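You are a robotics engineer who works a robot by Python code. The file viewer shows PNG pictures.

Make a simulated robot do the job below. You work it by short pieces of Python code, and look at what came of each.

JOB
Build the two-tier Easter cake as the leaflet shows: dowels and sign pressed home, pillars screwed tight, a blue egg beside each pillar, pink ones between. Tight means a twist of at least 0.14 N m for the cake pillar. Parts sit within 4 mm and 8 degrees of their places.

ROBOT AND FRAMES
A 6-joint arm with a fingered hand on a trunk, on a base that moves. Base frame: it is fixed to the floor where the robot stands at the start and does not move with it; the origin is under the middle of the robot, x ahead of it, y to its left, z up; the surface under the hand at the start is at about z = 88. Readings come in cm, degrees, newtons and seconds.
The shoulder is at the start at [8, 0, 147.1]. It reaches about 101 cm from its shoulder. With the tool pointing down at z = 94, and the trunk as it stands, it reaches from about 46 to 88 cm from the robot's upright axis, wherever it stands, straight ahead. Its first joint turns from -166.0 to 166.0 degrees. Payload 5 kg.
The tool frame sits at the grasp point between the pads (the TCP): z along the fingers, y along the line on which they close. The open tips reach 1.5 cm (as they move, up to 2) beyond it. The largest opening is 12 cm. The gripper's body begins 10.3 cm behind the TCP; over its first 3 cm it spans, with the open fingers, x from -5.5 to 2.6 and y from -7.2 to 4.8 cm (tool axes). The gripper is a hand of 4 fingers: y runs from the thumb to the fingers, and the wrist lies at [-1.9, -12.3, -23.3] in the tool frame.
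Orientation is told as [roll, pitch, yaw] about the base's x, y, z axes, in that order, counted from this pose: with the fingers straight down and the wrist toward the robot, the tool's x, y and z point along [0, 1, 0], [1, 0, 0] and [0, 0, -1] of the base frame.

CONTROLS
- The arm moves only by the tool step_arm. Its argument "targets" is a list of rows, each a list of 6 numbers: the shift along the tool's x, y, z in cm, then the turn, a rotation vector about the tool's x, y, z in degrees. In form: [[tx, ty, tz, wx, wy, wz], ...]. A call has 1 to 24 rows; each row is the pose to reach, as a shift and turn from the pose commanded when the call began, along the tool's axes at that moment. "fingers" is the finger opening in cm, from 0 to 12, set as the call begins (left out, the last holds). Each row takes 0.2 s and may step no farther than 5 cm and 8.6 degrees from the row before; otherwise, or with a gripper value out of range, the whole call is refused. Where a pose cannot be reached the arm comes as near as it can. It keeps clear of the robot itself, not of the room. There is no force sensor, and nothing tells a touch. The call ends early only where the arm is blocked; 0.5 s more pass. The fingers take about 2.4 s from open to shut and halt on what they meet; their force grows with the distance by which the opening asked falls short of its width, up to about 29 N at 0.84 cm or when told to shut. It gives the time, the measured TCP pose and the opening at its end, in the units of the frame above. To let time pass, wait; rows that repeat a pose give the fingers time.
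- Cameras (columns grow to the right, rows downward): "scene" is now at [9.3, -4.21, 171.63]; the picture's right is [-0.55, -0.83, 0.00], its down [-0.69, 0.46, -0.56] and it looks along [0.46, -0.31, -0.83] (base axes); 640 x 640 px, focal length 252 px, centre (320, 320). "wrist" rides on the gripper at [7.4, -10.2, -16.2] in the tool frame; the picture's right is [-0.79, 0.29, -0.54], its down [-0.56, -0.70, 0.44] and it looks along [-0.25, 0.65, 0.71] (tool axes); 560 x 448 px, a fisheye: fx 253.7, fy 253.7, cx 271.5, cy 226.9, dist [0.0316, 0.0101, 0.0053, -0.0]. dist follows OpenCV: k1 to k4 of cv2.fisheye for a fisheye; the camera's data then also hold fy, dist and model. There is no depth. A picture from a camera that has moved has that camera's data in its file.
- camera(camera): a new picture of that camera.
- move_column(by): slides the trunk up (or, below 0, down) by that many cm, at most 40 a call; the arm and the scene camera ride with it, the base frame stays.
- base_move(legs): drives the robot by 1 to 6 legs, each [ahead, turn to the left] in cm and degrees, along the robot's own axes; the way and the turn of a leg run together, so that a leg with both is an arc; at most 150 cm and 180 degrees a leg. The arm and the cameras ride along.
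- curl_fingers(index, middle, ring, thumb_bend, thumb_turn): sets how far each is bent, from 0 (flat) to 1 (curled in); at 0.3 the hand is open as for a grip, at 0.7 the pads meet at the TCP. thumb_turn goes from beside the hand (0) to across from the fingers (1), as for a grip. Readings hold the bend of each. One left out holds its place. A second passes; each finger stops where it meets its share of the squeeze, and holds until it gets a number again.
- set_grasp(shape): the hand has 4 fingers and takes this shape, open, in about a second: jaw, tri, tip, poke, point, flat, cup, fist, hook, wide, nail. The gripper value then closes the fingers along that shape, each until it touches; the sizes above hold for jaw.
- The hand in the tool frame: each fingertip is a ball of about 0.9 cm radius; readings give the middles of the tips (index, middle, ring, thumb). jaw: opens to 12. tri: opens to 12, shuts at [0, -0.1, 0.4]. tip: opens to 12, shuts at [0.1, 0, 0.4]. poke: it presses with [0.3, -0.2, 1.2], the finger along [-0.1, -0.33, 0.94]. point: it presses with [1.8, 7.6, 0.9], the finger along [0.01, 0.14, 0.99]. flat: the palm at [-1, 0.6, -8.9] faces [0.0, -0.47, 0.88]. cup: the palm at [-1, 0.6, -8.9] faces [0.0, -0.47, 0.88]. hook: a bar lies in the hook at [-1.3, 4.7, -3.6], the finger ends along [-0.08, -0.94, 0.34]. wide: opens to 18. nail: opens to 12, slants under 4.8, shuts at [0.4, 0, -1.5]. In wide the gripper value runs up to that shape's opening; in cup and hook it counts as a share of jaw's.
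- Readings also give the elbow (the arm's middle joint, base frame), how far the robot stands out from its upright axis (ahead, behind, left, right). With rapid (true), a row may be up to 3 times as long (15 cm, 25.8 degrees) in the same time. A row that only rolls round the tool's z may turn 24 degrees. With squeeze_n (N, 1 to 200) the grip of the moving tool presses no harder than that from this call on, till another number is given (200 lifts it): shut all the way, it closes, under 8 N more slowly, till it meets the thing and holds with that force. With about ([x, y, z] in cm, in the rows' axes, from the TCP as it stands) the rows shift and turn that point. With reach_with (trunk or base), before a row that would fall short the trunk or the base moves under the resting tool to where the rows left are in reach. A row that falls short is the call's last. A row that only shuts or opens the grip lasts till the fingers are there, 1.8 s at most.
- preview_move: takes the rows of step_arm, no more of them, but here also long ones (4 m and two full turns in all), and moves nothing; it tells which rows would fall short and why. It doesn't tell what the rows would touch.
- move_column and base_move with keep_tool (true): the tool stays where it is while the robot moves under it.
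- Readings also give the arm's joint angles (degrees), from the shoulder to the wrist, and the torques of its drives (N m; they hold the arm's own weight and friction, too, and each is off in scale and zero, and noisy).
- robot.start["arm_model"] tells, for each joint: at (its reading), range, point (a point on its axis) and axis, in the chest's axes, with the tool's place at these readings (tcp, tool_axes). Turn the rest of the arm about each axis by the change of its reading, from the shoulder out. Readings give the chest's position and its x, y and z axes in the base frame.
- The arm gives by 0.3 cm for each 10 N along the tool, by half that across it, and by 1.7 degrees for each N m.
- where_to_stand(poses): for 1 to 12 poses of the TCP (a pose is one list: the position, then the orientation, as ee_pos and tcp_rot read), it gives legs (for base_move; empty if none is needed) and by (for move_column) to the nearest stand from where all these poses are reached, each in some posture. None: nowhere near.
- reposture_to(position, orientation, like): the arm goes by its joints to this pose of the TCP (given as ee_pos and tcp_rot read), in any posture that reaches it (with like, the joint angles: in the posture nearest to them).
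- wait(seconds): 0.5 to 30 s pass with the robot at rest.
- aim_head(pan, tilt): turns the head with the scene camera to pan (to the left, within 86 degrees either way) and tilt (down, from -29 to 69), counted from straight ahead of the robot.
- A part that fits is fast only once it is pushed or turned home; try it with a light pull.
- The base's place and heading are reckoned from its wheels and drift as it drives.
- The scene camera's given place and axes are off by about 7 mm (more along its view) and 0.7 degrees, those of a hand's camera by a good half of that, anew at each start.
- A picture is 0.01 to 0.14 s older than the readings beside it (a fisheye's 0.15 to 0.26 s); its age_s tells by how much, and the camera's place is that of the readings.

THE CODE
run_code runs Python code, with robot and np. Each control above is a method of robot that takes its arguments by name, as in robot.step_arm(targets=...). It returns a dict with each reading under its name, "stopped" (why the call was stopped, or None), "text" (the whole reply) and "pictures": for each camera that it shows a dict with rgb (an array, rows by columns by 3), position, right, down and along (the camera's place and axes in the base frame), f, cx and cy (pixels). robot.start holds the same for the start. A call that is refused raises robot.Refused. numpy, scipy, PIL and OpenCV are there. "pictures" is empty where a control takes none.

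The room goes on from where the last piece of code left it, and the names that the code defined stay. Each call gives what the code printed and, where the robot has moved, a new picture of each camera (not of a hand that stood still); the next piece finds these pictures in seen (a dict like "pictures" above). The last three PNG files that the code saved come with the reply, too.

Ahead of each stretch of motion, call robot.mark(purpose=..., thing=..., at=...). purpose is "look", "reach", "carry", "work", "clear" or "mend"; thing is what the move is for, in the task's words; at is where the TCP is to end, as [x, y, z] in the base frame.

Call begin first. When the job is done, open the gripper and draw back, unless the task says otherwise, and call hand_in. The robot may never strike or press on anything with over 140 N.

Request:
begin()

```text
The code runs in /workdir/runs/start0.
clock: 0.0
ee_pos: [65.89, -27.78, 114.48]
tcp_rot: [0.0, 0.0, -0.1]
gripper_width: 11.95
shape: jaw
bend: [0.3, 0.3, 0.3, 0.3, 0.97]
fingertips: [[0.84, 6.81, 0.38], [-1.45, 6.91, 0.53], [-3.58, 6.86, -0.01], [0.0, -6.86, 0.15]]
joint angles: [33.1, 36.7, 0.0, 97.8, 19.6, -101.5, -23.4]
joint torques: [0.31, 23.78, -2.3, 8.16, 0.52, 0.96, -0.04]
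elbow: [31.16, -15.1, 116.87]
trunk travel left (down, up): [-75.0, 9.0]
robot x, y, heading: [-0.07, 0.17, 0.0]
stands out: [75.0, 29.6, 33.8, 34.8]
chest position: [0.08, -0.05, 147.04]
chest axes: [[1.0, 0.0, -0.0001], [0.0, 1.0, 0.0001], [0.0001, -0.0001, 1.0]]
head pan, tilt: [-33.7, 56.1]
at 0 s; pictures: scene, wrist
```

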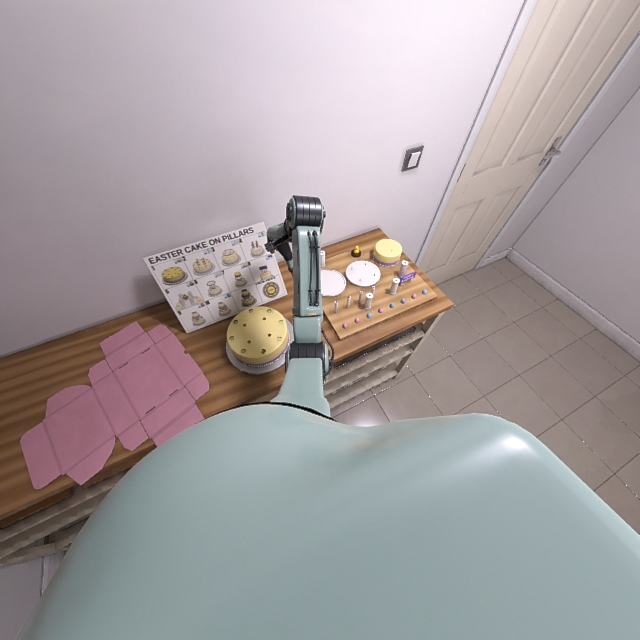

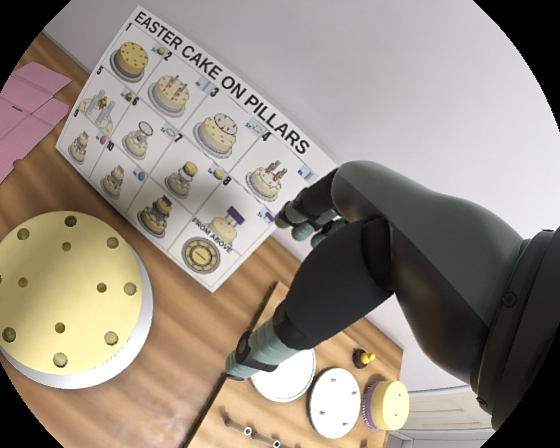

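```python
from PIL import Image
import cv2, json
print(robot.start.keys())
for k,v in robot.start.items():
    if k not in('pictures','text'): print(k, v)
P=robot.start['pictures']
for c in P:
    print(c, {k:v for k,v in P[c].items() if k!='rgb'})
def crop(img,x0,y0,x1,y1,s,name):
    im=Image.fromarray(img[y0:y1,x0:x1]).resize(((x1-x0)*s,(y1-y0)*s),Image.LANCZOS); im.save(name)
crop(P['wrist']['rgb'],40,0,340,300,4,'a.png')
crop(P['scene']['rgb'],310,220,460,350,8,'b.png')
crop(P['scene']['rgb'],135,215,305,385,7,'c.png')
```

```text
dict_keys(['stopped', 'text', 'clock', 'ee_pos', 'tcp_rot', 'gripper_width', 'shape', 'bend', 'fingertips', 'joint angles', 'joint torques', 'elbow', 'trunk travel left (down, up)', 'robot x, y, heading', 'stands out', 'chest position', 'chest axes', 'head pan, tilt', 'pictures', 'arm_model'])
stopped None
clock 0.0
ee_pos [65.89, -27.78, 114.48]
tcp_rot [0.0, 0.0, -0.1]
gripper_width 11.95
shape jaw
bend [0.3, 0.3, 0.3, 0.3, 0.97]
fingertips [[0.84, 6.81, 0.38], [-1.45, 6.91, 0.53], [-3.58, 6.86, -0.01], [0.0, -6.86, 0.15]]
joint angles [33.1, 36.7, 0.0, 97.8, 19.6, -101.5, -23.4]
joint torques [0.31, 23.78, -2.3, 8.16, 0.52, 0.96, -0.04]
elbow [31.16, -15.1, 116.87]
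trunk travel left (down, up) [-75.0, 9.0]
robot x, y, heading [-0.07, 0.17, 0.0]
stands out [75.0, 29.6, 33.8, 34.8]
chest position [0.08, -0.05, 147.04]
chest axes [[1.0, 0.0, -0.0001], [0.0, 1.0, 0.0001], [0.0001, -0.0001, 1.0]]
head pan, tilt [-33.7, 56.1]
arm_model {'at': [33.1, 36.66, 0.0, 97.82, 19.57, -101.53, -23.44], 'range': [[-164.0, 164.0], [-66.0, 124.0], [0.0, 0.0], [2.0, 147.0], [-164.0, 164.0], [-115.0, 115.0], [-172.0, 172.0]], 'point': [[7.98, 0.02, 10.51], [7.99, 0.02, 0.01], [14.1, -3.97, -9.79], [30.95, -14.96, -30.33], [39.73, -20.68, -25.47], [53.54, -29.68, -9.28], [57.75, -29.68, -14.87]], 'axis': [[0.0001, -0.0001, -1.0], [-0.5461, -0.8377, 0.0], [0.0, 0.0, 0.0], [-0.5461, -0.8377, 0.0], [0.5976, -0.3896, 0.7008], [-0.3179, -0.9175, -0.2389], [0.6017, -0.0005, -0.7987]], 'slides': [False, False, False, False, False, False, False], 'tcp': [65.83, -27.75, -32.58], 'tool_axes': [[0.0003, 1.0, -0.0004], [1.0, -0.0003, -0.0001], [-0.0001, -0.0004, -1.0]]}
scene {'position': array([  9.3 ,  -4.21, 171.63]), 'right': array([-0.5544, -0.8322,  0.    ]), 'down': array([-0.6907,  0.4601, -0.5579]), 'along': array([ 0.4643, -0.3093, -0.8299]), 'f': 251.7, 'cx': 320.0, 'cy': 320.0, 'age_s': 0.039}
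wrist {'position': array([ 55.67, -20.42, 130.63]), 'right': array([ 0.287 , -0.7903,  0.5414]), 'down': array([-0.7009, -0.5585, -0.4437]), 'along': array([ 0.653 , -0.252 , -0.7142]), 'f': 253.7, 'cx': 271.5, 'cy': 226.9, 'fy': 253.7, 'dist': array([ 0.0316,  0.0101,  0.0053, -0.    ]), 'model': 'fisheye', 'age_s': 0.175}
at 0 s; pictures: a.png, b.png, c.png
```

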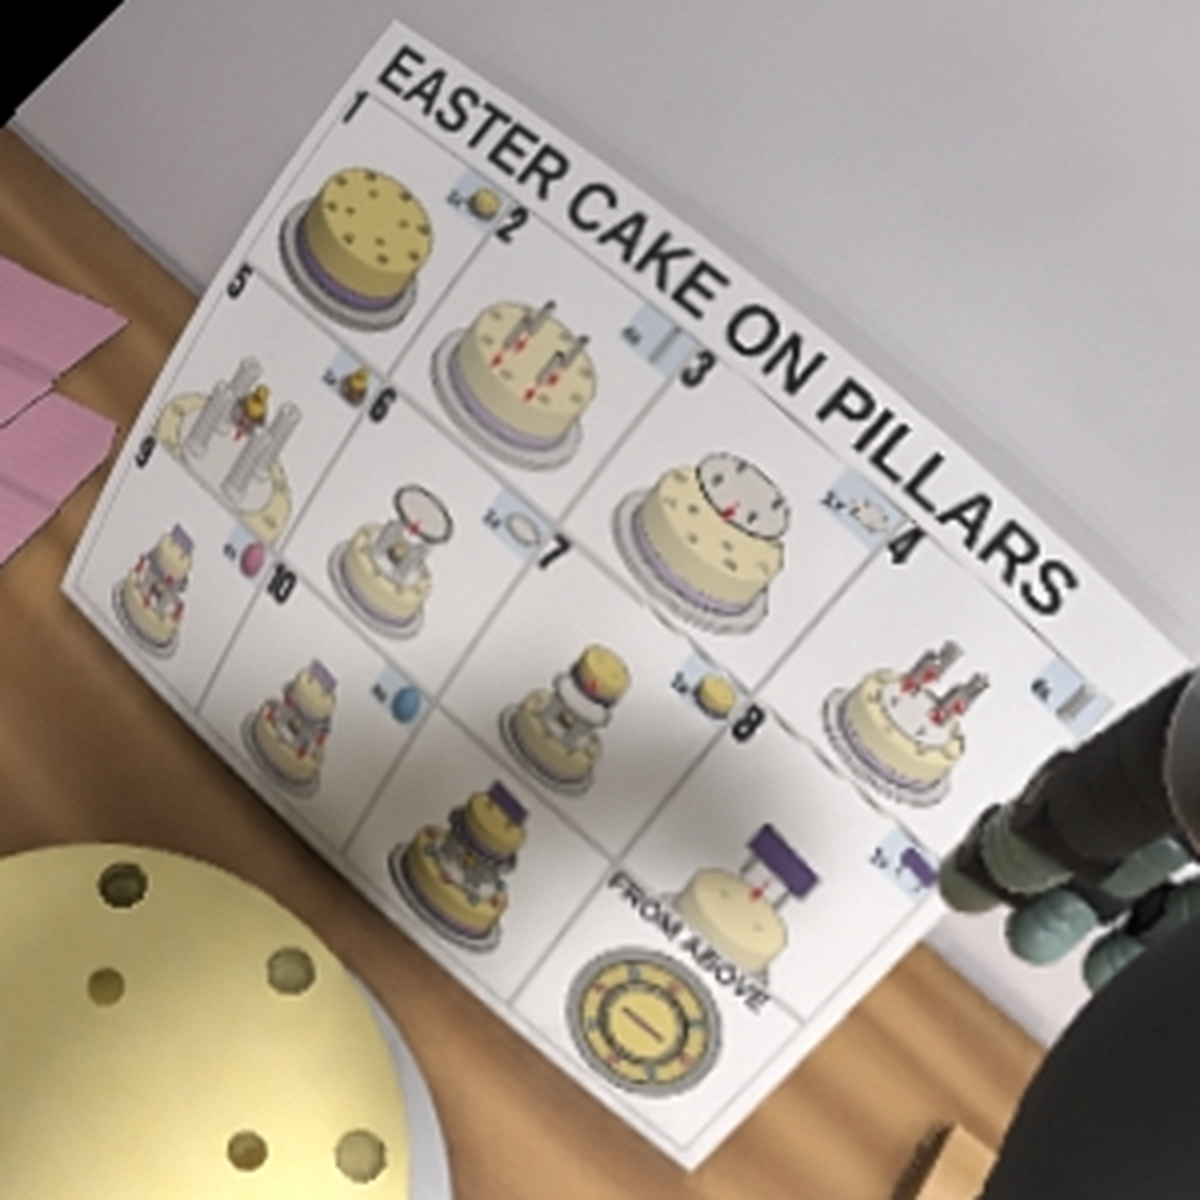

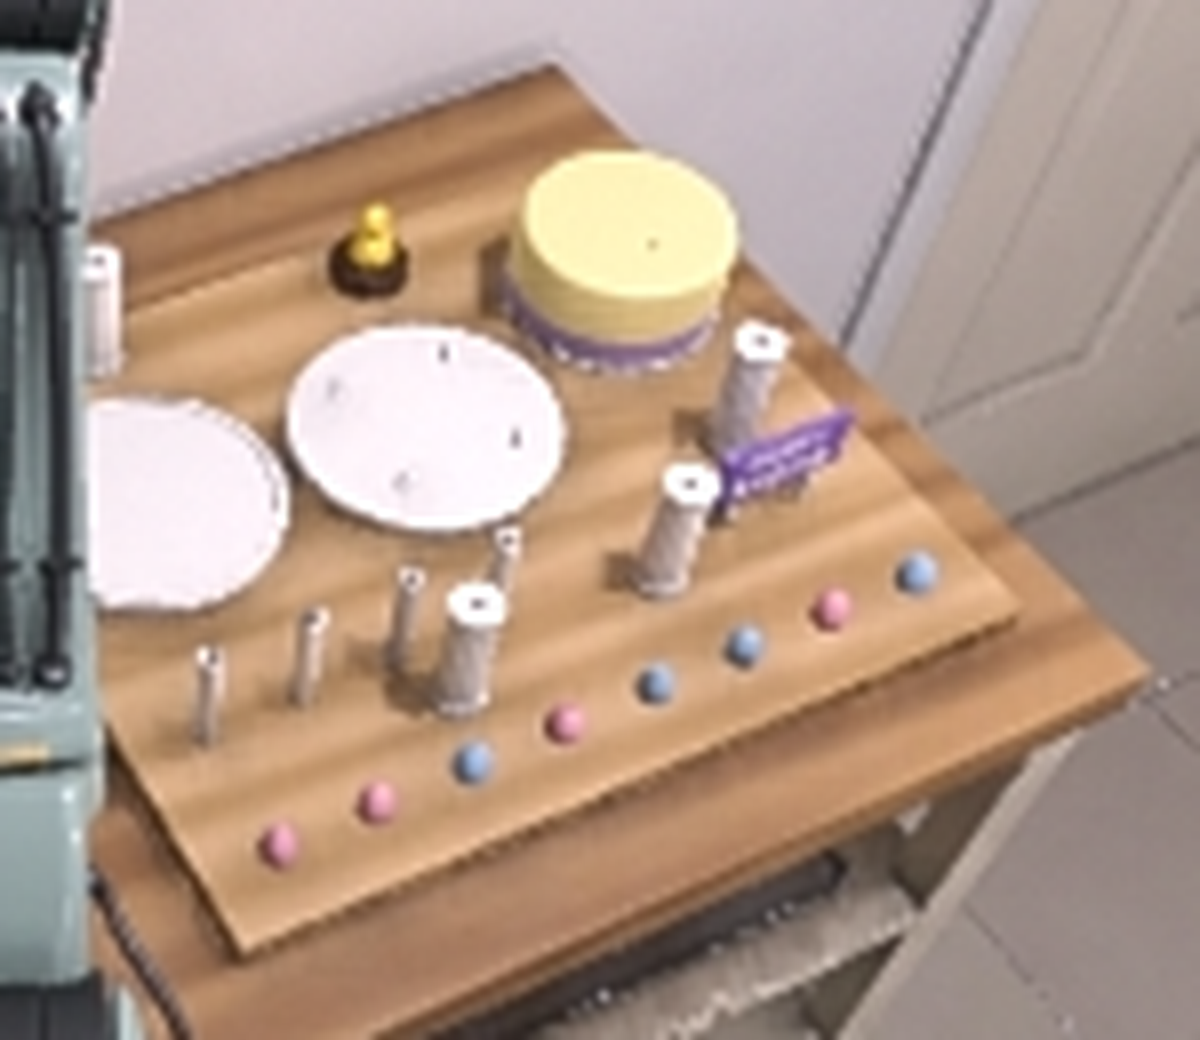

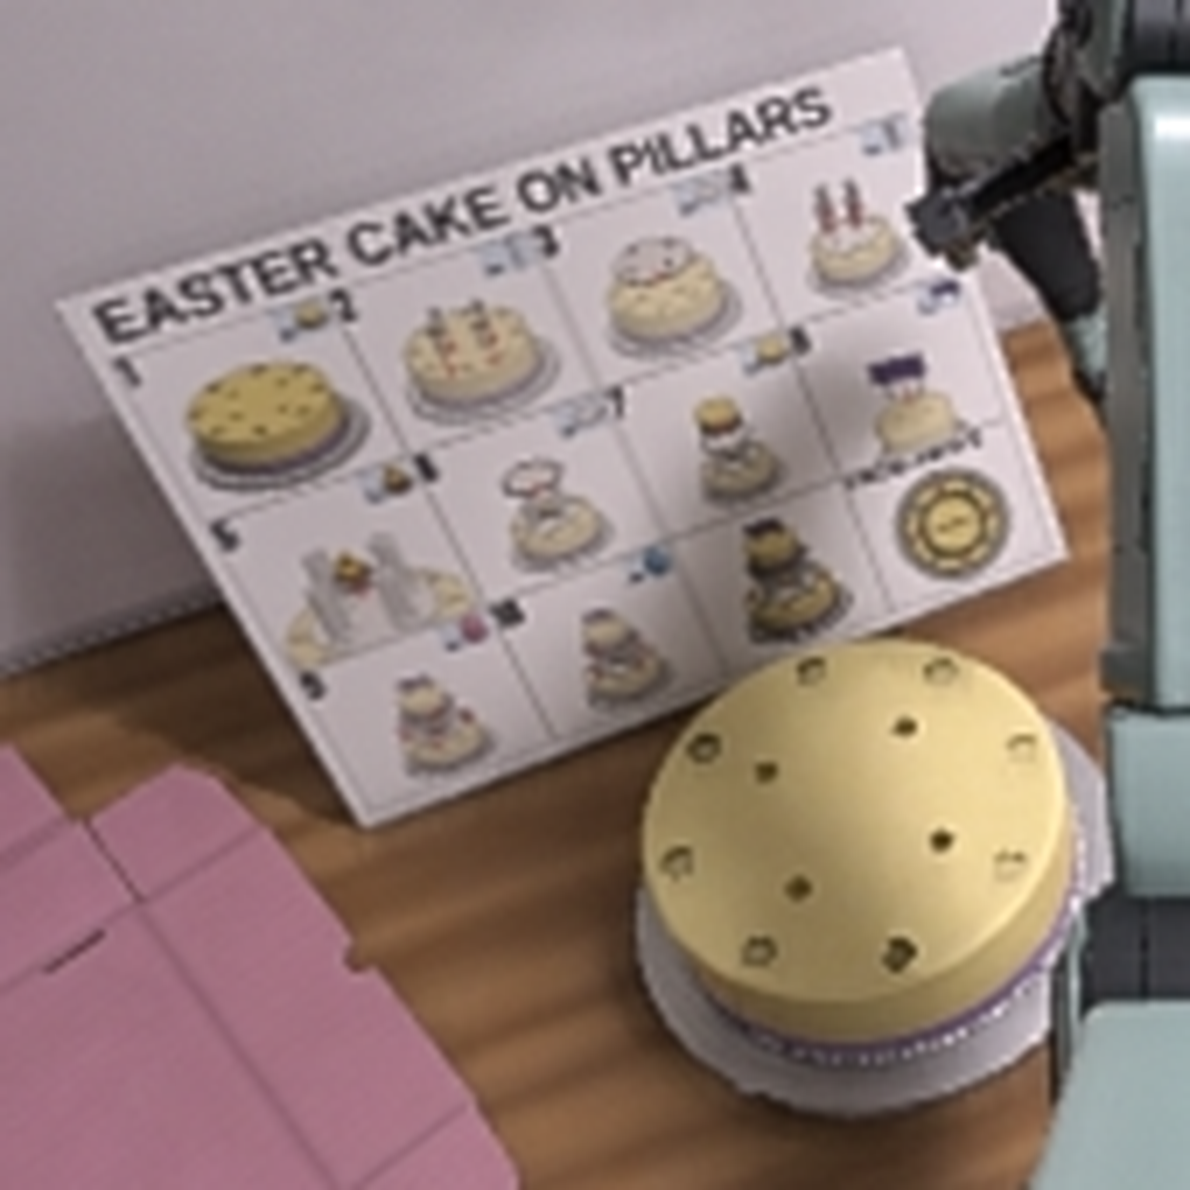

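```python
lib = r'''
import numpy as np, cv2, pickle, os
from PIL import Image, ImageDraw
from scipy.spatial.transform import Rotation as Rot
from scipy.optimize import least_squares
np.set_printoptions(precision=2, suppress=True, linewidth=160)
R0=np.array([[0,1,0],[1,0,0],[0,0,-1.]]).T
def Rof(rpy): return Rot.from_euler('xyz',rpy,degrees=True).as_matrix()@R0
def rpyof(R): return Rot.from_matrix(R@R0.T).as_euler('xyz',degrees=True)
def camR(c): 
    M=np.array([c['right'],c['down'],c['along']]).T
    u,s,vt=np.linalg.svd(M); return u@vt
def ray(c,uv):
    uv=np.atleast_2d(np.array(uv,float))
    x=(uv[:,0]-c['cx'])/c['f']; y=(uv[:,1]-c['cy'])/c.get('fy',c['f'])
    if c.get('model')=='fisheye':
        td=np.hypot(x,y)+1e-12; k=c['dist']; t=td.copy()
        for _ in range(20):
            t=td/(1+k[0]*t**2+k[1]*t**4+k[2]*t**6+k[3]*t**8)
        d=np.stack([np.sin(t)*x/td,np.sin(t)*y/td,np.cos(t)],1)
    else:
        d=np.stack([x,y,np.ones_like(x)],1); d/=np.linalg.norm(d,axis=1)[:,None]
    return d@camR(c).T
def proj(c,p):
    p=np.array(p,float); sh=p.shape[:-1]; p=p.reshape(-1,3)
    q=(p-c['position'])@camR(c)
    if c.get('model')=='fisheye':
        r=np.hypot(q[:,0],q[:,1])+1e-12; t=np.arctan2(r,q[:,2]); k=c['dist']
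        td=t*(1+k[0]*t**2+k[1]*t**4+k[2]*t**6+k[3]*t**8)
        x=td*q[:,0]/r; y=td*q[:,1]/r
    else:
        x=q[:,0]/q[:,2]; y=q[:,1]/q[:,2]
    return np.stack([c['cx']+c['f']*x,c['cy']+c.get('fy',c['f'])*y],1).reshape(sh+(2,))
def onz(c,uv,z):
    d=ray(c,uv); t=(z-c['position'][2])/d[:,2]
    r=c['position']+t[:,None]*d
    return r[0] if np.array(uv).ndim==1 else r
def tri(obs):
    A=np.zeros((3,3)); b=np.zeros(3)
    for c,uv in obs:
        d=ray(c,uv)[0]; M=np.eye(3)-np.outer(d,d); A+=M; b+=M@c['position']
    p=np.linalg.solve(A,b)
    return p,[np.round(proj(c,p)-np.array(uv),1) for c,uv in obs]
def crop(img,x0,y0,x1,y1,s,name,pts=None,grid=10,gam=1.0):
    if isinstance(img,dict): img=img['rgb']
    x0,y0,x1,y1=[int(v) for v in (x0,y0,x1,y1)]
    x0=max(x0,0);y0=max(y0,0);x1=min(x1,img.shape[1]);y1=min(y1,img.shape[0])
    a=img[y0:y1,x0:x1]
    if gam!=1: a=(255*(a/255.)**gam).astype(np.uint8)
    im=Image.fromarray(a).resize(((x1-x0)*s,(y1-y0)*s),Image.BICUBIC)
    d=ImageDraw.Draw(im)
    if grid:
        for x in range((x0//grid+1)*grid,x1,grid):
            X=(x-x0+.5)*s; d.line([X,0,X,6],fill=(255,0,0)); d.text((X-8,8),str(x),fill=(255,0,0))
        for y in range((y0//grid+1)*grid,y1,grid):
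            Y=(y-y0+.5)*s; d.line([0,Y,6,Y],fill=(255,0,0)); d.text((8,Y-5),str(y),fill=(255,0,0))
    if pts is not None:
        for u,v in np.array(pts).reshape(-1,2):
            X=(u-x0+.5)*s;Y=(v-y0+.5)*s; d.ellipse([X-1.5,Y-1.5,X+1.5,Y+1.5],fill=(0,255,0))
    if name: im.save(name)
    return im
def rect(c,org,ex,ey,w,h,ppc,name=None,gam=1.0):
    # plane view: org = top-left corner, ex right, ey down
    ex=np.array(ex,float);ey=np.array(ey,float)
    X,Y=np.meshgrid((np.arange(int(w*ppc))+.5)/ppc,(np.arange(int(h*ppc))+.5)/ppc)
    p=np.array(org)+X[...,None]*ex+Y[...,None]*ey
    uv=proj(c,p).astype(np.float32)
    a=cv2.remap(c['rgb'],uv[...,0],uv[...,1],cv2.INTER_CUBIC)
    if gam!=1: a=(255*(a/255.)**gam).astype(np.uint8)
    if name: Image.fromarray(a).save(name)
    return a
def top(c,x0,x1,y0,y1,z,ppc,name=None,pts=None,step=None,gam=1.0):
    a=rect(c,[x1,y1,z],[0,-1,0],[-1,0,0],y1-y0,x1-x0,ppc,gam=gam)
    im=Image.fromarray(a); d=ImageDraw.Draw(im)
    step=step or (5 if ppc<30 else 1)
    for x in np.arange(np.ceil(x0/step)*step,x1,step):
        Y=(x1-x)*ppc; d.line([0,Y,8,Y],fill=(255,0,0)); d.text((10,Y-5),'%g'%x,fill=(255,0,0))
    for y in np.arange(np.ceil(y0/step)*step,y1,step):
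        X=(y1-y)*ppc; d.line([X,0,X,8],fill=(255,0,0)); d.text((X-8,10),'%g'%y,fill=(255,0,0))
    if pts is not None:
        for p in pts:
            X=(y1-p[1])*ppc;Y=(x1-p[0])*ppc; d.ellipse([X-1.5,Y-1.5,X+1.5,Y+1.5],fill=(0,255,0))
    if name: im.save(name)
    return im
def blob(c,uv,r=4,dark=True,ch=None):
    img=c['rgb'].astype(float); g=img.mean(2) if ch is None else img@np.array(ch,float)
    u,v=uv
    for _ in range(4):
        x0=int(round(u))-r-2;y0=int(round(v))-r-2; n=2*r+5
        X,Y=np.meshgrid(np.arange(x0,x0+n),np.arange(y0,y0+n)); a=g[y0:y0+n,x0:x0+n]
        D=np.hypot(X-u,Y-v); bg=np.median(a[(D>r)&(D<r+2)])
        w=(bg-a) if dark else (a-bg); w=w*(D<=r); w=np.clip(w-0.25*w.max(),0,None)
        u=(w*X).sum()/w.sum(); v=(w*Y).sum()/w.sum()
    return np.array([u,v])
'''
open('/workdir/lib.py','w').write(lib)
exec(lib)
S0=P['scene'];W0=P['wrist']
sd=[(135+766/7-.5,215+771/7-.5),(135+905/7-.5,215+727/7-.5),(135+941/7-.5,215+840/7-.5),(135+797/7-.5,215+887/7-.5)]
wd=[(23,282),(66,246),(101.5,287.5),(60,328)]
for a,b in zip(sd,wd):
    a=blob(S0,a,3);b=blob(W0,b,7)
    print(a,b,tri([(S0,a),(W0,b)]))
crop(W0,190,270,430,448,5,'a.png')
top(S0,35,95,-85,15,89,12,'b.png')
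top(W0,35,95,-85,15,89,12,'c.png')
```

```text
[243.97 324.75] [ 22.35 281.67] (array([ 56.74,  -8.9 , 106.01]), [array([3.7, 0.7]), array([ -4. , -12.1])])
[263.88 318.43] [ 65.99 245.69] (array([ 59.38, -12.86, 105.33]), [array([-7.8, -3.4]), array([ 3.1, 29.1])])
[268.98 334.64] [101.36 287.52] (array([ 62.6 , -14.24,  87.51]), [array([-3.6, -0.5]), array([3.2, 8.3])])
[248.67 341.46] [ 59.76 327.66] (array([ 55.82, -10.04,  96.73]), [array([ 9.7, -0.9]), array([-15.1, -22.6])])
at 0 s; pictures: a.png, b.png, c.png
```

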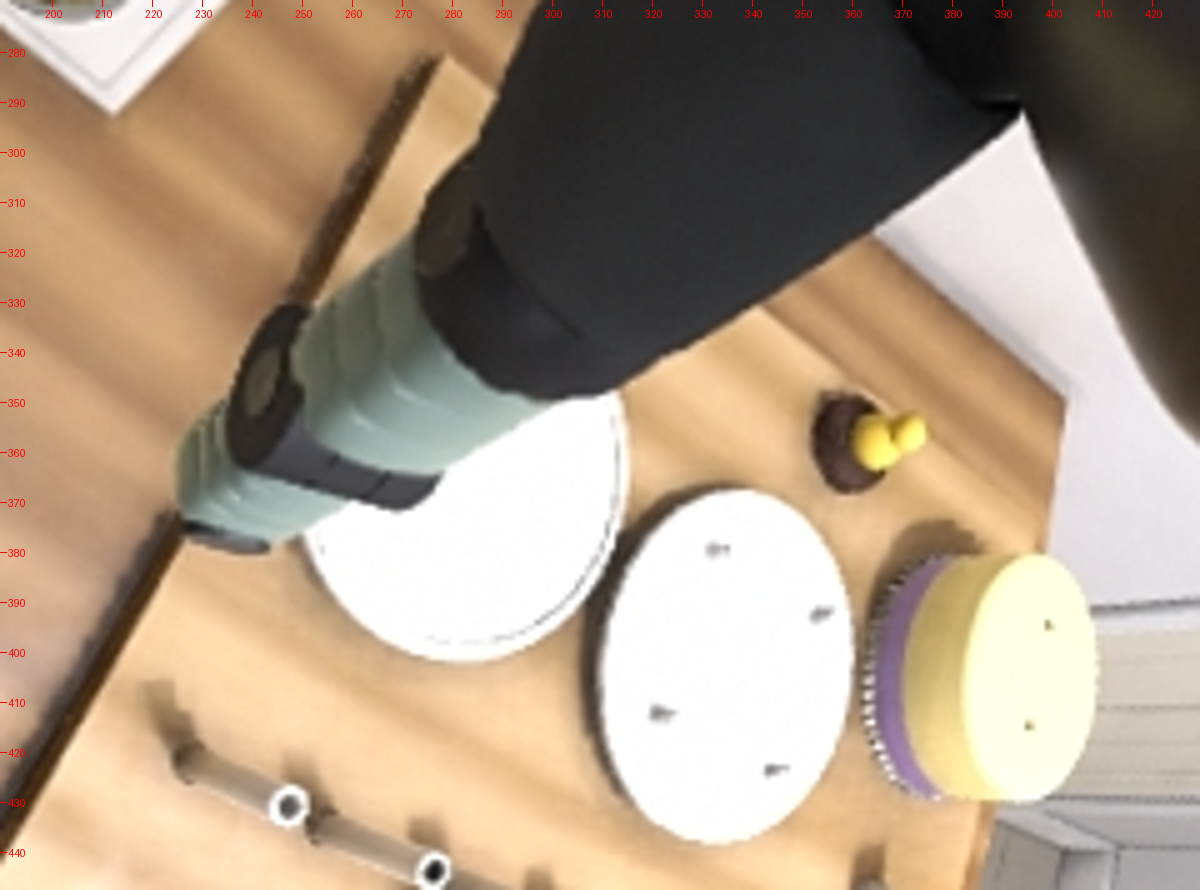

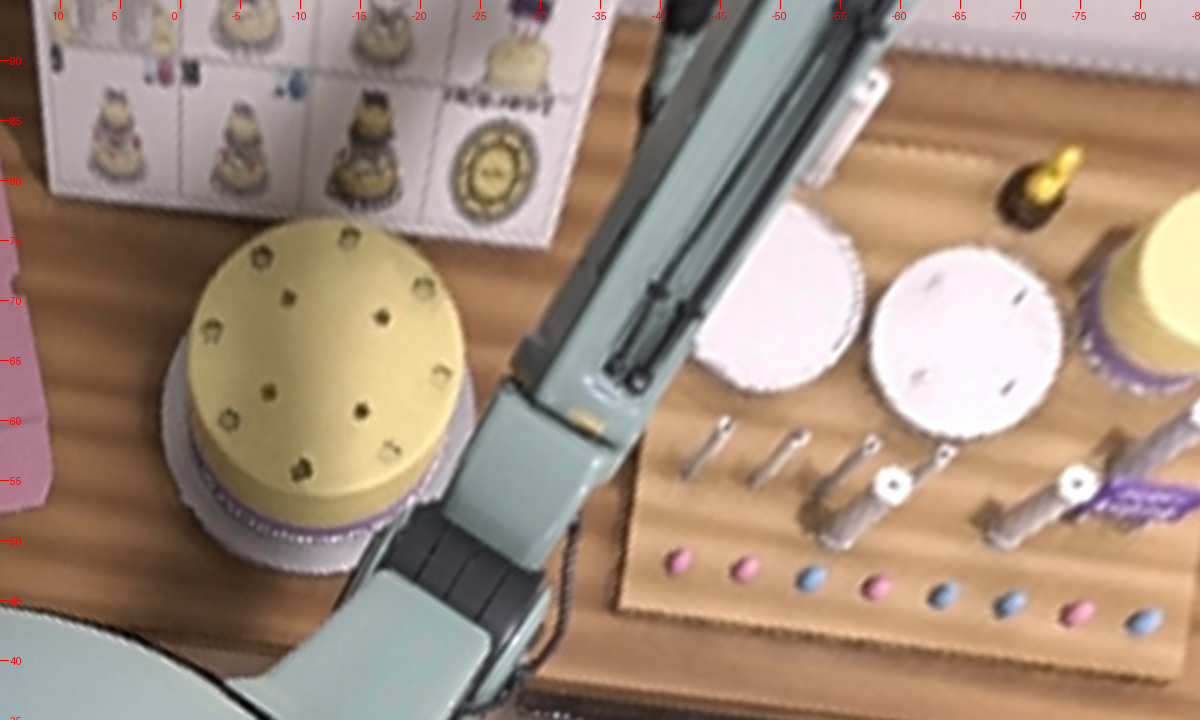

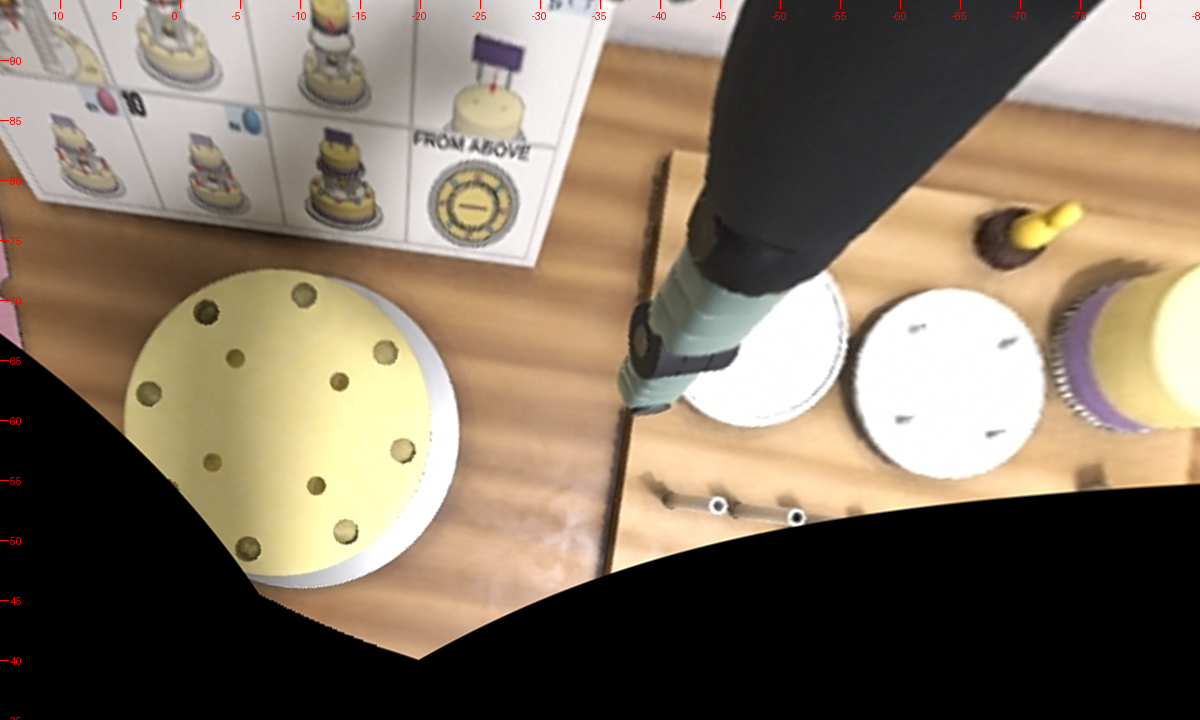

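```python
wd2=wd[1:]+wd[:1]
for a,b in zip(sd,wd2):
    a=blob(S0,a,3);b=blob(W0,b,7)
    print(a,b,tri([(S0,a),(W0,b)]))
f=lambda x,y:(310+x/8-.5,220+y/8-.5)
g=lambda x,y:(190+x/5-.5,270+y/5-.5)
for n,a,b in [('dow0',f(210,658),g(289,807)),('dow1',f(314,620),g(434,870)),('dow0b',f(205,740),g(185,762)),('head',f(376,218),g(908,431)),('tcor',f(553,64),g(1066,400)),('hole',f(653,244),g(1029,726)),('stud',f(516,436),g(780,769)),('stud',f(444,352),g(824,612))]:
    print(n,tri([(S0,a),(W0,b)]))
lib2=r'''
AM=robot.start['arm_model']
JA=np.array(AM['at']);JR=np.array(AM['range']);JP=np.array(AM['point']);JX=np.array(AM['axis'])
TCP0=np.array(AM['tcp']);TR0=np.array(AM['tool_axes']).T
IDX=[0,1,3,4,5,6]
def fk(q):
    R=np.eye(3);t=np.zeros(3);pts=[]
    for i in range(7):
        pts.append(R@JP[i]+t)
        if i==2: continue
        Ri=Rot.from_rotvec(JX[i]/np.linalg.norm(JX[i])*np.radians(q[i]-JA[i])).as_matrix()
        t=R@(JP[i]-Ri@JP[i])+t; R=R@Ri
    return R@TCP0+t,R@TR0,np.array(pts)
def ik(p,R,chest,q0=None):
    cp,cR=chest
    pl=cR.T@(np.array(p)-cp);Rl=cR.T@R
    q0=JA.copy() if q0 is None else np.array(q0,float)
    def res(x):
        q=q0.copy();q[IDX]=x;a,b,_=fk(q)
        return np.r_[a-pl,Rot.from_matrix(b@Rl.T).as_rotvec()*20]
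    s=least_squares(res,np.clip(q0[IDX],JR[IDX,0]+.01,JR[IDX,1]-.01),bounds=(JR[IDX,0],JR[IDX,1]),max_nfev=40)
    q=q0.copy();q[IDX]=s.x
    return q,np.linalg.norm(s.fun),fk(q)[2]@cR.T+cp
def mkchest(x,y,h,z): return (np.array([x,y,z],float),Rot.from_euler('z',h,degrees=True).as_matrix())
'''
open('/workdir/lib2.py','w').write(lib2);exec(lib2)
for uv in [(453,304),(333,363),(200,420),(0,527),(379,228),(160,304),(0,357)]:
    print(uv,onz(S0,uv,88))
print(robot.where_to_stand(poses=[[60,-10,100,0,0,0],[60,-10,120,0,0,0],[65,-80,93,0,0,0],[42,-80,90,0,0,0],[47,-41,90,0,0,0],[79,-52,94,0,0,0]])['text'])
```

```text
[243.97 324.75] [ 65.99 245.69] (array([62.86, -8.42, 98.96]), [array([-0.2, -0.1]), array([0.1, 0.5])])
[263.88 318.43] [101.36 287.52] (array([ 61.24, -15.19,  99.28]), [array([-0.4, -0. ]), array([0.5, 1. ])])
[268.98 334.64] [ 59.76 327.66] (array([ 54.7 , -13.69,  98.8 ]), [array([-0.5, -0. ]), array([0.7, 1.3])])
[248.67 341.46] [ 22.35 281.67] (array([56.2 , -6.94, 98.67]), [array([-0.5, -0.1]), array([0.4, 1.4])])
dow0 (array([ 53.52, -40.09,  98.41]), [array([-1.2,  1.4]), array([4.9, 1. ])])
dow1 (array([ 52.83, -45.64,  97.91]), [array([-1.1,  1.6]), array([5.2, 0.4])])
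dow0b (array([ 53.44, -39.98,  92.1 ]), [array([-1.5,  1.4]), array([4.9, 1.5])])
head (array([ 75.17, -67.79,  94.84]), [array([-0.3,  2.8]), array([ 4.8, -2.3])])
tcor (array([ 85.31, -91.5 ,  88.97]), [array([0., 3.]), array([ 3.9, -2.7])])
hole (array([ 63.03, -76.8 ,  97.27]), [array([-0.5,  3. ]), array([ 5.2, -2.3])])
stud (array([ 59.04, -64.4 ,  93.53]), [array([-0.8,  2.3]), array([ 5. , -1.1])])
stud (array([ 66.03, -65.35,  93.45]), [array([-0.6,  2.3]), array([ 4.7, -1.4])])
(453, 304) [ 31.96 -86.14  88.  ]
(333, 363) [ 38.01 -28.95  88.  ]
(200, 420) [45.42 17.28 88.  ]
(0, 527) [48.31 68.94 88.  ]
(379, 228) [ 87.69 -94.06  88.  ]
(160, 304) [99.9  15.84 88.  ]
(0, 357) [107.21  70.66  88.  ]
legs: [[0.0, -90.0], [52.5, 0.0], [0.0, 75.0]]
by: -10.0
at 0 s; pictures: scene, wrist
```

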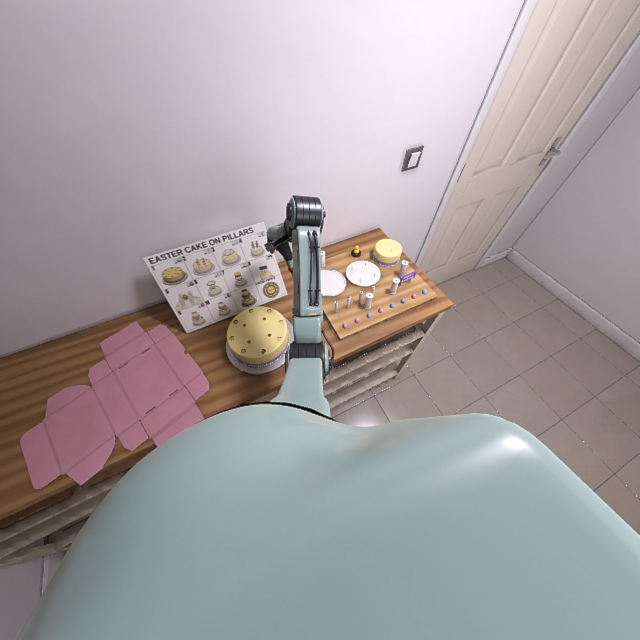

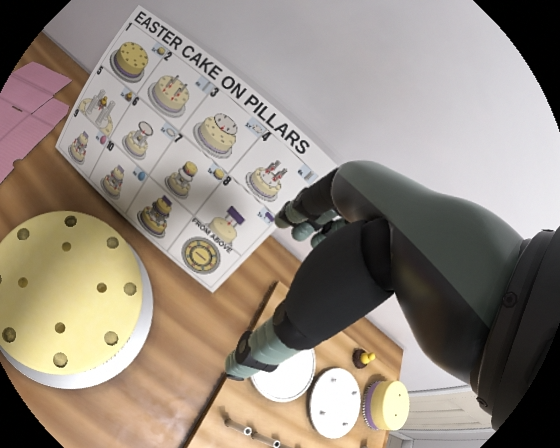

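```python
import time
def yawrange(p,chest,lean=(0,0),y0=None):
    az=np.degrees(np.arctan2(p[1]-chest[0][1],p[0]-chest[0][0])) if y0 is None else y0
    q0=JA.copy(); 
    q,e,pts=ik(p,Rof([lean[0],lean[1],az]),chest,q0)
    out=[];minel=pts[3][2]
    ok0=e<0.05
    for sg in(-1,1):
        qq=q.copy();last=0
        for d in range(10,200,10):
            q2,e,pts=ik(p,Rof([lean[0],lean[1],az+sg*d]),chest,qq)
            if e>0.05 or np.abs(q2-qq).max()>40: break
            qq=q2;last=sg*d;minel=min(minel,pts[3][2])
        out.append(last)
    return ok0,out,round(minel),np.round(q)
t=time.time()
for H in(137,147,156):
    for z in(92,106,118):
        for r in(52,58,64,70,78):
            print(H,z,r,yawrange([r,0,z],mkchest(0,0,0,H)))
print(time.time()-t)
```

```text
137 92 52 (np.True_, [-60, 60], 96, array([  4.,  -1.,   0., 131.,   2., -93.,  -3.]))
137 92 58 (np.True_, [-70, 70], 97, array([  3.,   7.,   0., 122.,   2., -92.,  -2.]))
137 92 64 (np.True_, [-80, 90], 99, array([  3.,  14.,   0., 111.,   2., -89.,  -2.]))
137 92 70 (np.True_, [-90, 130], 101, array([  2.,  22.,   0., 100.,   1., -85.,  -2.]))
137 92 78 (np.True_, [-100, 80], 105, array([  2.,  33.,   0.,  82.,   1., -77.,  -2.]))
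137 106 52 (np.False_, [0, 0], 98, array([   4.,   13.,    0.,  143.,    3., -115.,   -2.]))
137 106 58 (np.False_, [0, 0], 101, array([   3.,   22.,    0.,  131.,    2., -115.,   -2.]))
137 106 64 (np.True_, [-30, 40], 103, array([   3.,   28.,    0.,  120.,    2., -111.,   -1.]))
137 106 70 (np.True_, [-50, 60], 105, array([   2.,   33.,    0.,  108.,    1., -105.,   -1.]))
137 106 78 (np.True_, [-80, 90], 109, array([  2.,  42.,   0.,  91.,   1., -95.,  -1.]))
137 118 52 (np.False_, [0, 0], 100, array([   8.,   21.,    0.,  147.,   11., -115.,    1.]))
137 118 58 (np.False_, [0, 0], 103, array([   5.,   28.,    0.,  139.,    5., -115.,   -0.]))
137 118 64 (np.False_, [0, 0], 106, array([   3.,   36.,    0.,  125.,    4., -115.,   -1.]))
137 118 70 (np.False_, [0, 0], 111, array([   2.,   45.,    0.,  110.,    2., -115.,   -1.]))
137 118 78 (np.True_, [-50, 100], 116, array([   2.,   53.,    0.,   91.,    1., -108.,   -1.]))
147 92 52 (np.True_, [-80, 90], 106, array([  4.,  -7.,   0., 119.,   2., -75.,  -3.]))
147 92 58 (np.True_, [-90, 100], 106, array([  3.,   1.,   0., 110.,   2., -75.,  -3.]))
147 92 64 (np.True_, [-110, 150], 107, array([  3.,   9.,   0., 100.,   2., -73.,  -3.]))
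147 92 70 (np.True_, [-120, 100], 109, array([  2.,  18.,   0.,  89.,   1., -69.,  -2.]))
147 92 78 (np.True_, [-80, 60], 113, array([  2.,  30.,   0.,  70.,   1., -62.,  -2.]))
147 106 52 (np.True_, [-50, 50], 107, array([   4.,    3.,    0.,  135.,    2., -101.,   -2.]))
147 106 58 (np.True_, [-60, 60], 108, array([  3.,  11.,   0., 125.,   2., -99.,  -2.]))
147 106 64 (np.True_, [-70, 70], 109, array([  3.,  18.,   0., 115.,   2., -95.,  -2.]))
147 106 70 (np.True_, [-80, 100], 112, array([  2.,  25.,   0., 103.,   1., -91.,  -2.]))
147 106 78 (np.True_, [-100, 90], 116, array([  2.,  35.,   0.,  85.,   1., -83.,  -2.]))
147 118 52 (np.False_, [0, 0], 108, array([   4.,   14.,    0.,  144.,    3., -115.,   -1.]))
147 118 58 (np.False_, [0, 0], 111, array([   3.,   22.,    0.,  133.,    2., -115.,   -1.]))
147 118 64 (np.True_, [-20, 30], 114, array([   3.,   30.,    0.,  121.,    2., -113.,   -1.]))
147 118 70 (np.True_, [-50, 60], 116, array([   2.,   35.,    0.,  109.,    1., -107.,   -1.]))
147 118 78 (np.True_, [-80, 90], 120, array([  2.,  44.,   0.,  91.,   1., -98.,  -1.]))
156 92 52 (np.True_, [-110, 130], 115, array([  4.,  -9.,   0., 106.,   2., -60.,  -4.]))
156 92 58 (np.True_, [-160, 170], 115, array([  3.,  -0.,   0.,  97.,   2., -60.,  -3.]))
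156 92 64 (np.True_, [-120, 110], 116, array([  3.,   8.,   0.,  87.,   2., -58.,  -3.]))
156 92 70 (np.True_, [-90, 80], 118, array([  2.,  17.,   0.,  74.,   2., -55.,  -3.]))
156 92 78 (np.True_, [-60, 40], 123, array([  2.,  31.,   0.,  52.,   2., -46.,  -3.]))
156 106 52 (np.True_, [-70, 80], 115, array([  4.,  -5.,   0., 126.,   2., -84.,  -3.]))
156 106 58 (np.True_, [-80, 90], 116, array([  3.,   4.,   0., 116.,   2., -83.,  -3.]))
156 106 64 (np.True_, [-90, 100], 117, array([  3.,  11.,   0., 106.,   2., -81.,  -2.]))
156 106 70 (np.True_, [-130, 110], 119, array([  2.,  19.,   0.,  95.,   1., -77.,  -2.]))
156 106 78 (np.True_, [-90, 70], 123, array([  2.,  31.,   0.,  76.,   1., -70.,  -2.]))
156 118 52 (np.True_, [-40, 40], 116, array([   4.,    7.,    0.,  137.,    2., -107.,   -2.]))
156 118 58 (np.True_, [-50, 50], 117, array([   3.,   14.,    0.,  127.,    2., -104.,   -2.]))
156 118 64 (np.True_, [-60, 70], 119, array([   3.,   20.,    0.,  117.,    2., -100.,   -2.]))
156 118 70 (np.True_, [-70, 80], 121, array([  2.,  27.,   0., 105.,   1., -95.,  -2.]))
156 118 78 (np.True_, [-110, 90], 126, array([  2.,  37.,   0.,  87.,   1., -87.,  -2.]))
15.768344640731812
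at 0 s; pictures: none, as the robot has not moved
```

```python
top(S0,-120,120,-240,0,0,4,'a.png',step=20)
for uv in [(639,530),(639,360),(510,255),(500,418),(390,420)]: print(uv,onz(S0,uv,0))
print(onz(S0,(400,372),0),onz(S0,(392,385),0))
```

```text
(639, 530) [ -98.63 -134.08    0.  ]
(639, 360) [ -55.74 -245.42    0.  ]
(510, 255) [  65.4  -268.56    0.  ]
(500, 418) [ -23.66 -123.1     0.  ]
(390, 420) [ 15.13 -62.63   0.  ]
[ 35.7  -91.15   0.  ] [ 31.74 -79.73   0.  ]
at 0 s; pictures: a.png
```

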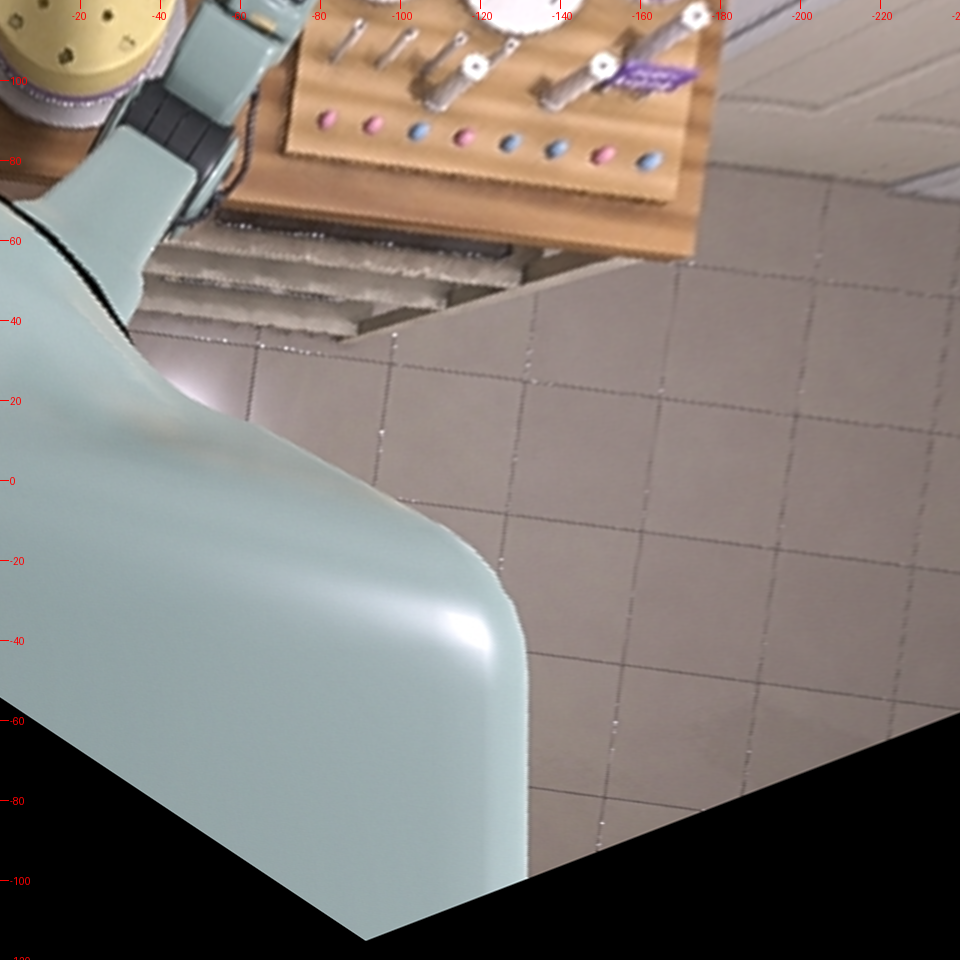

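```python
robot.mark(purpose="reach",thing="dowels (stand from which cake and tray are both in reach)",at=[57,-72,114.5])
r=robot.base_move(legs=[[-10,-97.4],[36.2,0],[10.4,90]])
print(r['text'])
r=robot.aim_head(pan=0,tilt=52)
print(r['text'])
```

```text
clock: 11.8
ee_pos: [58.17, -71.49, 114.49]
tcp_rot: [-0.1, 0.1, -7.1]
gripper_width: 11.96
shape: jaw
bend: [0.3, 0.3, 0.3, 0.3, 0.97]
fingertips: [[0.84, 6.81, 0.38], [-1.45, 6.91, 0.53], [-3.58, 6.86, -0.01], [0.0, -6.86, 0.15]]
joint angles: [33.1, 36.7, 0.0, 97.7, 19.5, -101.5, -23.5]
joint torques: [0.76, 23.47, -2.12, 7.77, 0.54, 0.98, -0.05]
elbow: [25.08, -54.24, 116.75]
trunk travel left (down, up): [-75.0, 9.0]
robot x, y, heading: [-3.75, -35.62, -7.3]
stands out: [75.1, 29.6, 33.8, 34.8]
chest position: [-3.66, -35.77, 147.05]
chest axes: [[0.9925, -0.1226, -0.0005], [0.1226, 0.9925, -0.0001], [0.0005, 0.0, 1.0]]
head pan, tilt: [-33.7, 56.1]
clock: 13.2
ee_pos: [58.12, -71.51, 114.52]
tcp_rot: [0.0, 0.0, -7.1]
gripper_width: 11.96
shape: jaw
bend: [0.3, 0.3, 0.3, 0.3, 0.97]
fingertips: [[0.84, 6.81, 0.38], [-1.45, 6.91, 0.53], [-3.58, 6.86, -0.01], [0.0, -6.86, 0.15]]
joint angles: [33.1, 36.7, 0.0, 97.7, 19.6, -101.5, -23.4]
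joint torques: [-0.42, 24.47, -1.46, 8.12, 0.57, 0.93, 0.03]
elbow: [25.08, -54.24, 116.75]
trunk travel left (down, up): [-75.0, 9.0]
robot x, y, heading: [-3.75, -35.62, -7.3]
stands out: [75.1, 29.6, 33.8, 34.8]
chest position: [-3.81, -35.87, 147.17]
chest axes: [[0.9924, -0.1227, 0.0], [0.1227, 0.9924, 0.0001], [0.0, -0.0001, 1.0]]
head pan, tilt: [0.0, 52.0]
at 13 s; pictures: scene, wrist
```

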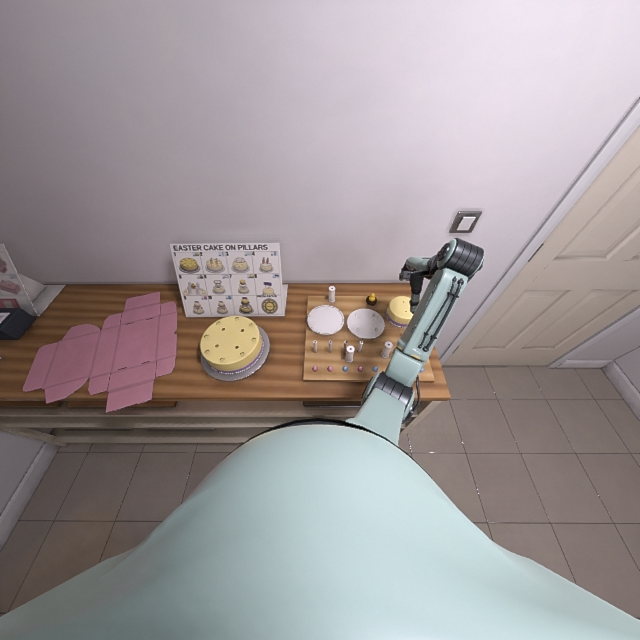

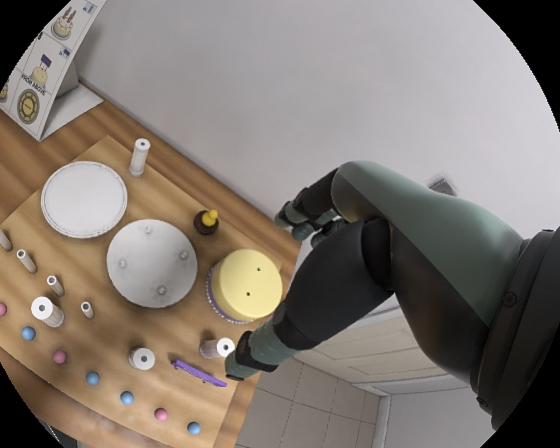

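```python
lib3=r'''
PIC=globals().get('PIC',{})
LAST=globals().get('LAST',None)
def snap(name,cams=('wrist','scene')):
    global LAST
    out={}
    for cn in cams:
        r=robot.camera(camera=cn)
        c=dict(r['pictures'][cn])
        if 'ee_pos' not in r: r=LAST
        c['ee']=np.array(r['ee_pos']);c['rpy']=np.array(r['tcp_rot']);c['tips']=np.array(r['fingertips']);c['q']=np.array(r['joint angles']);c['cam']=cn;c['head']=r['head pan, tilt']
        PIC[cn[0]+name]=c; out[cn]=c
    pickle.dump(PIC,open('/workdir/pic.pkl','wb'))
    return [out[c] for c in cams]
'''
open('/workdir/lib3.py','w').write(lib3);exec(lib3)
LAST=r
rr=robot.camera(camera='wrist');print(rr.keys(),rr['text'])
W1,S1=snap('1')
crop(W1,0,120,300,448,4,'a.png',grid=20)
crop(S1,295,275,445,390,8,'b.png')
crop(W1,90,200,300,400,6,'c.png')
for c in(W0,W1):
    pass
R=Rof(W1['rpy']);print(R.T@(W1['position']-W1['ee']),R.T@camR(W1))
R=Rof(robot.start['tcp_rot']);print(R.T@(W0['position']-robot.start['ee_pos']),R.T@camR(W0))
```

```text
dict_keys(['stopped', 'text', 'taken', 'pictures']) taken
[  7.44 -10.2  -16.1 ] [[-0.79 -0.56 -0.25]
 [ 0.29 -0.7   0.65]
 [-0.54  0.44  0.71]]
[  7.34 -10.23 -16.15] [[-0.79 -0.56 -0.25]
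 [ 0.29 -0.7   0.65]
 [-0.54  0.44  0.71]]
at 13 s; pictures: a.png, b.png, c.png
```

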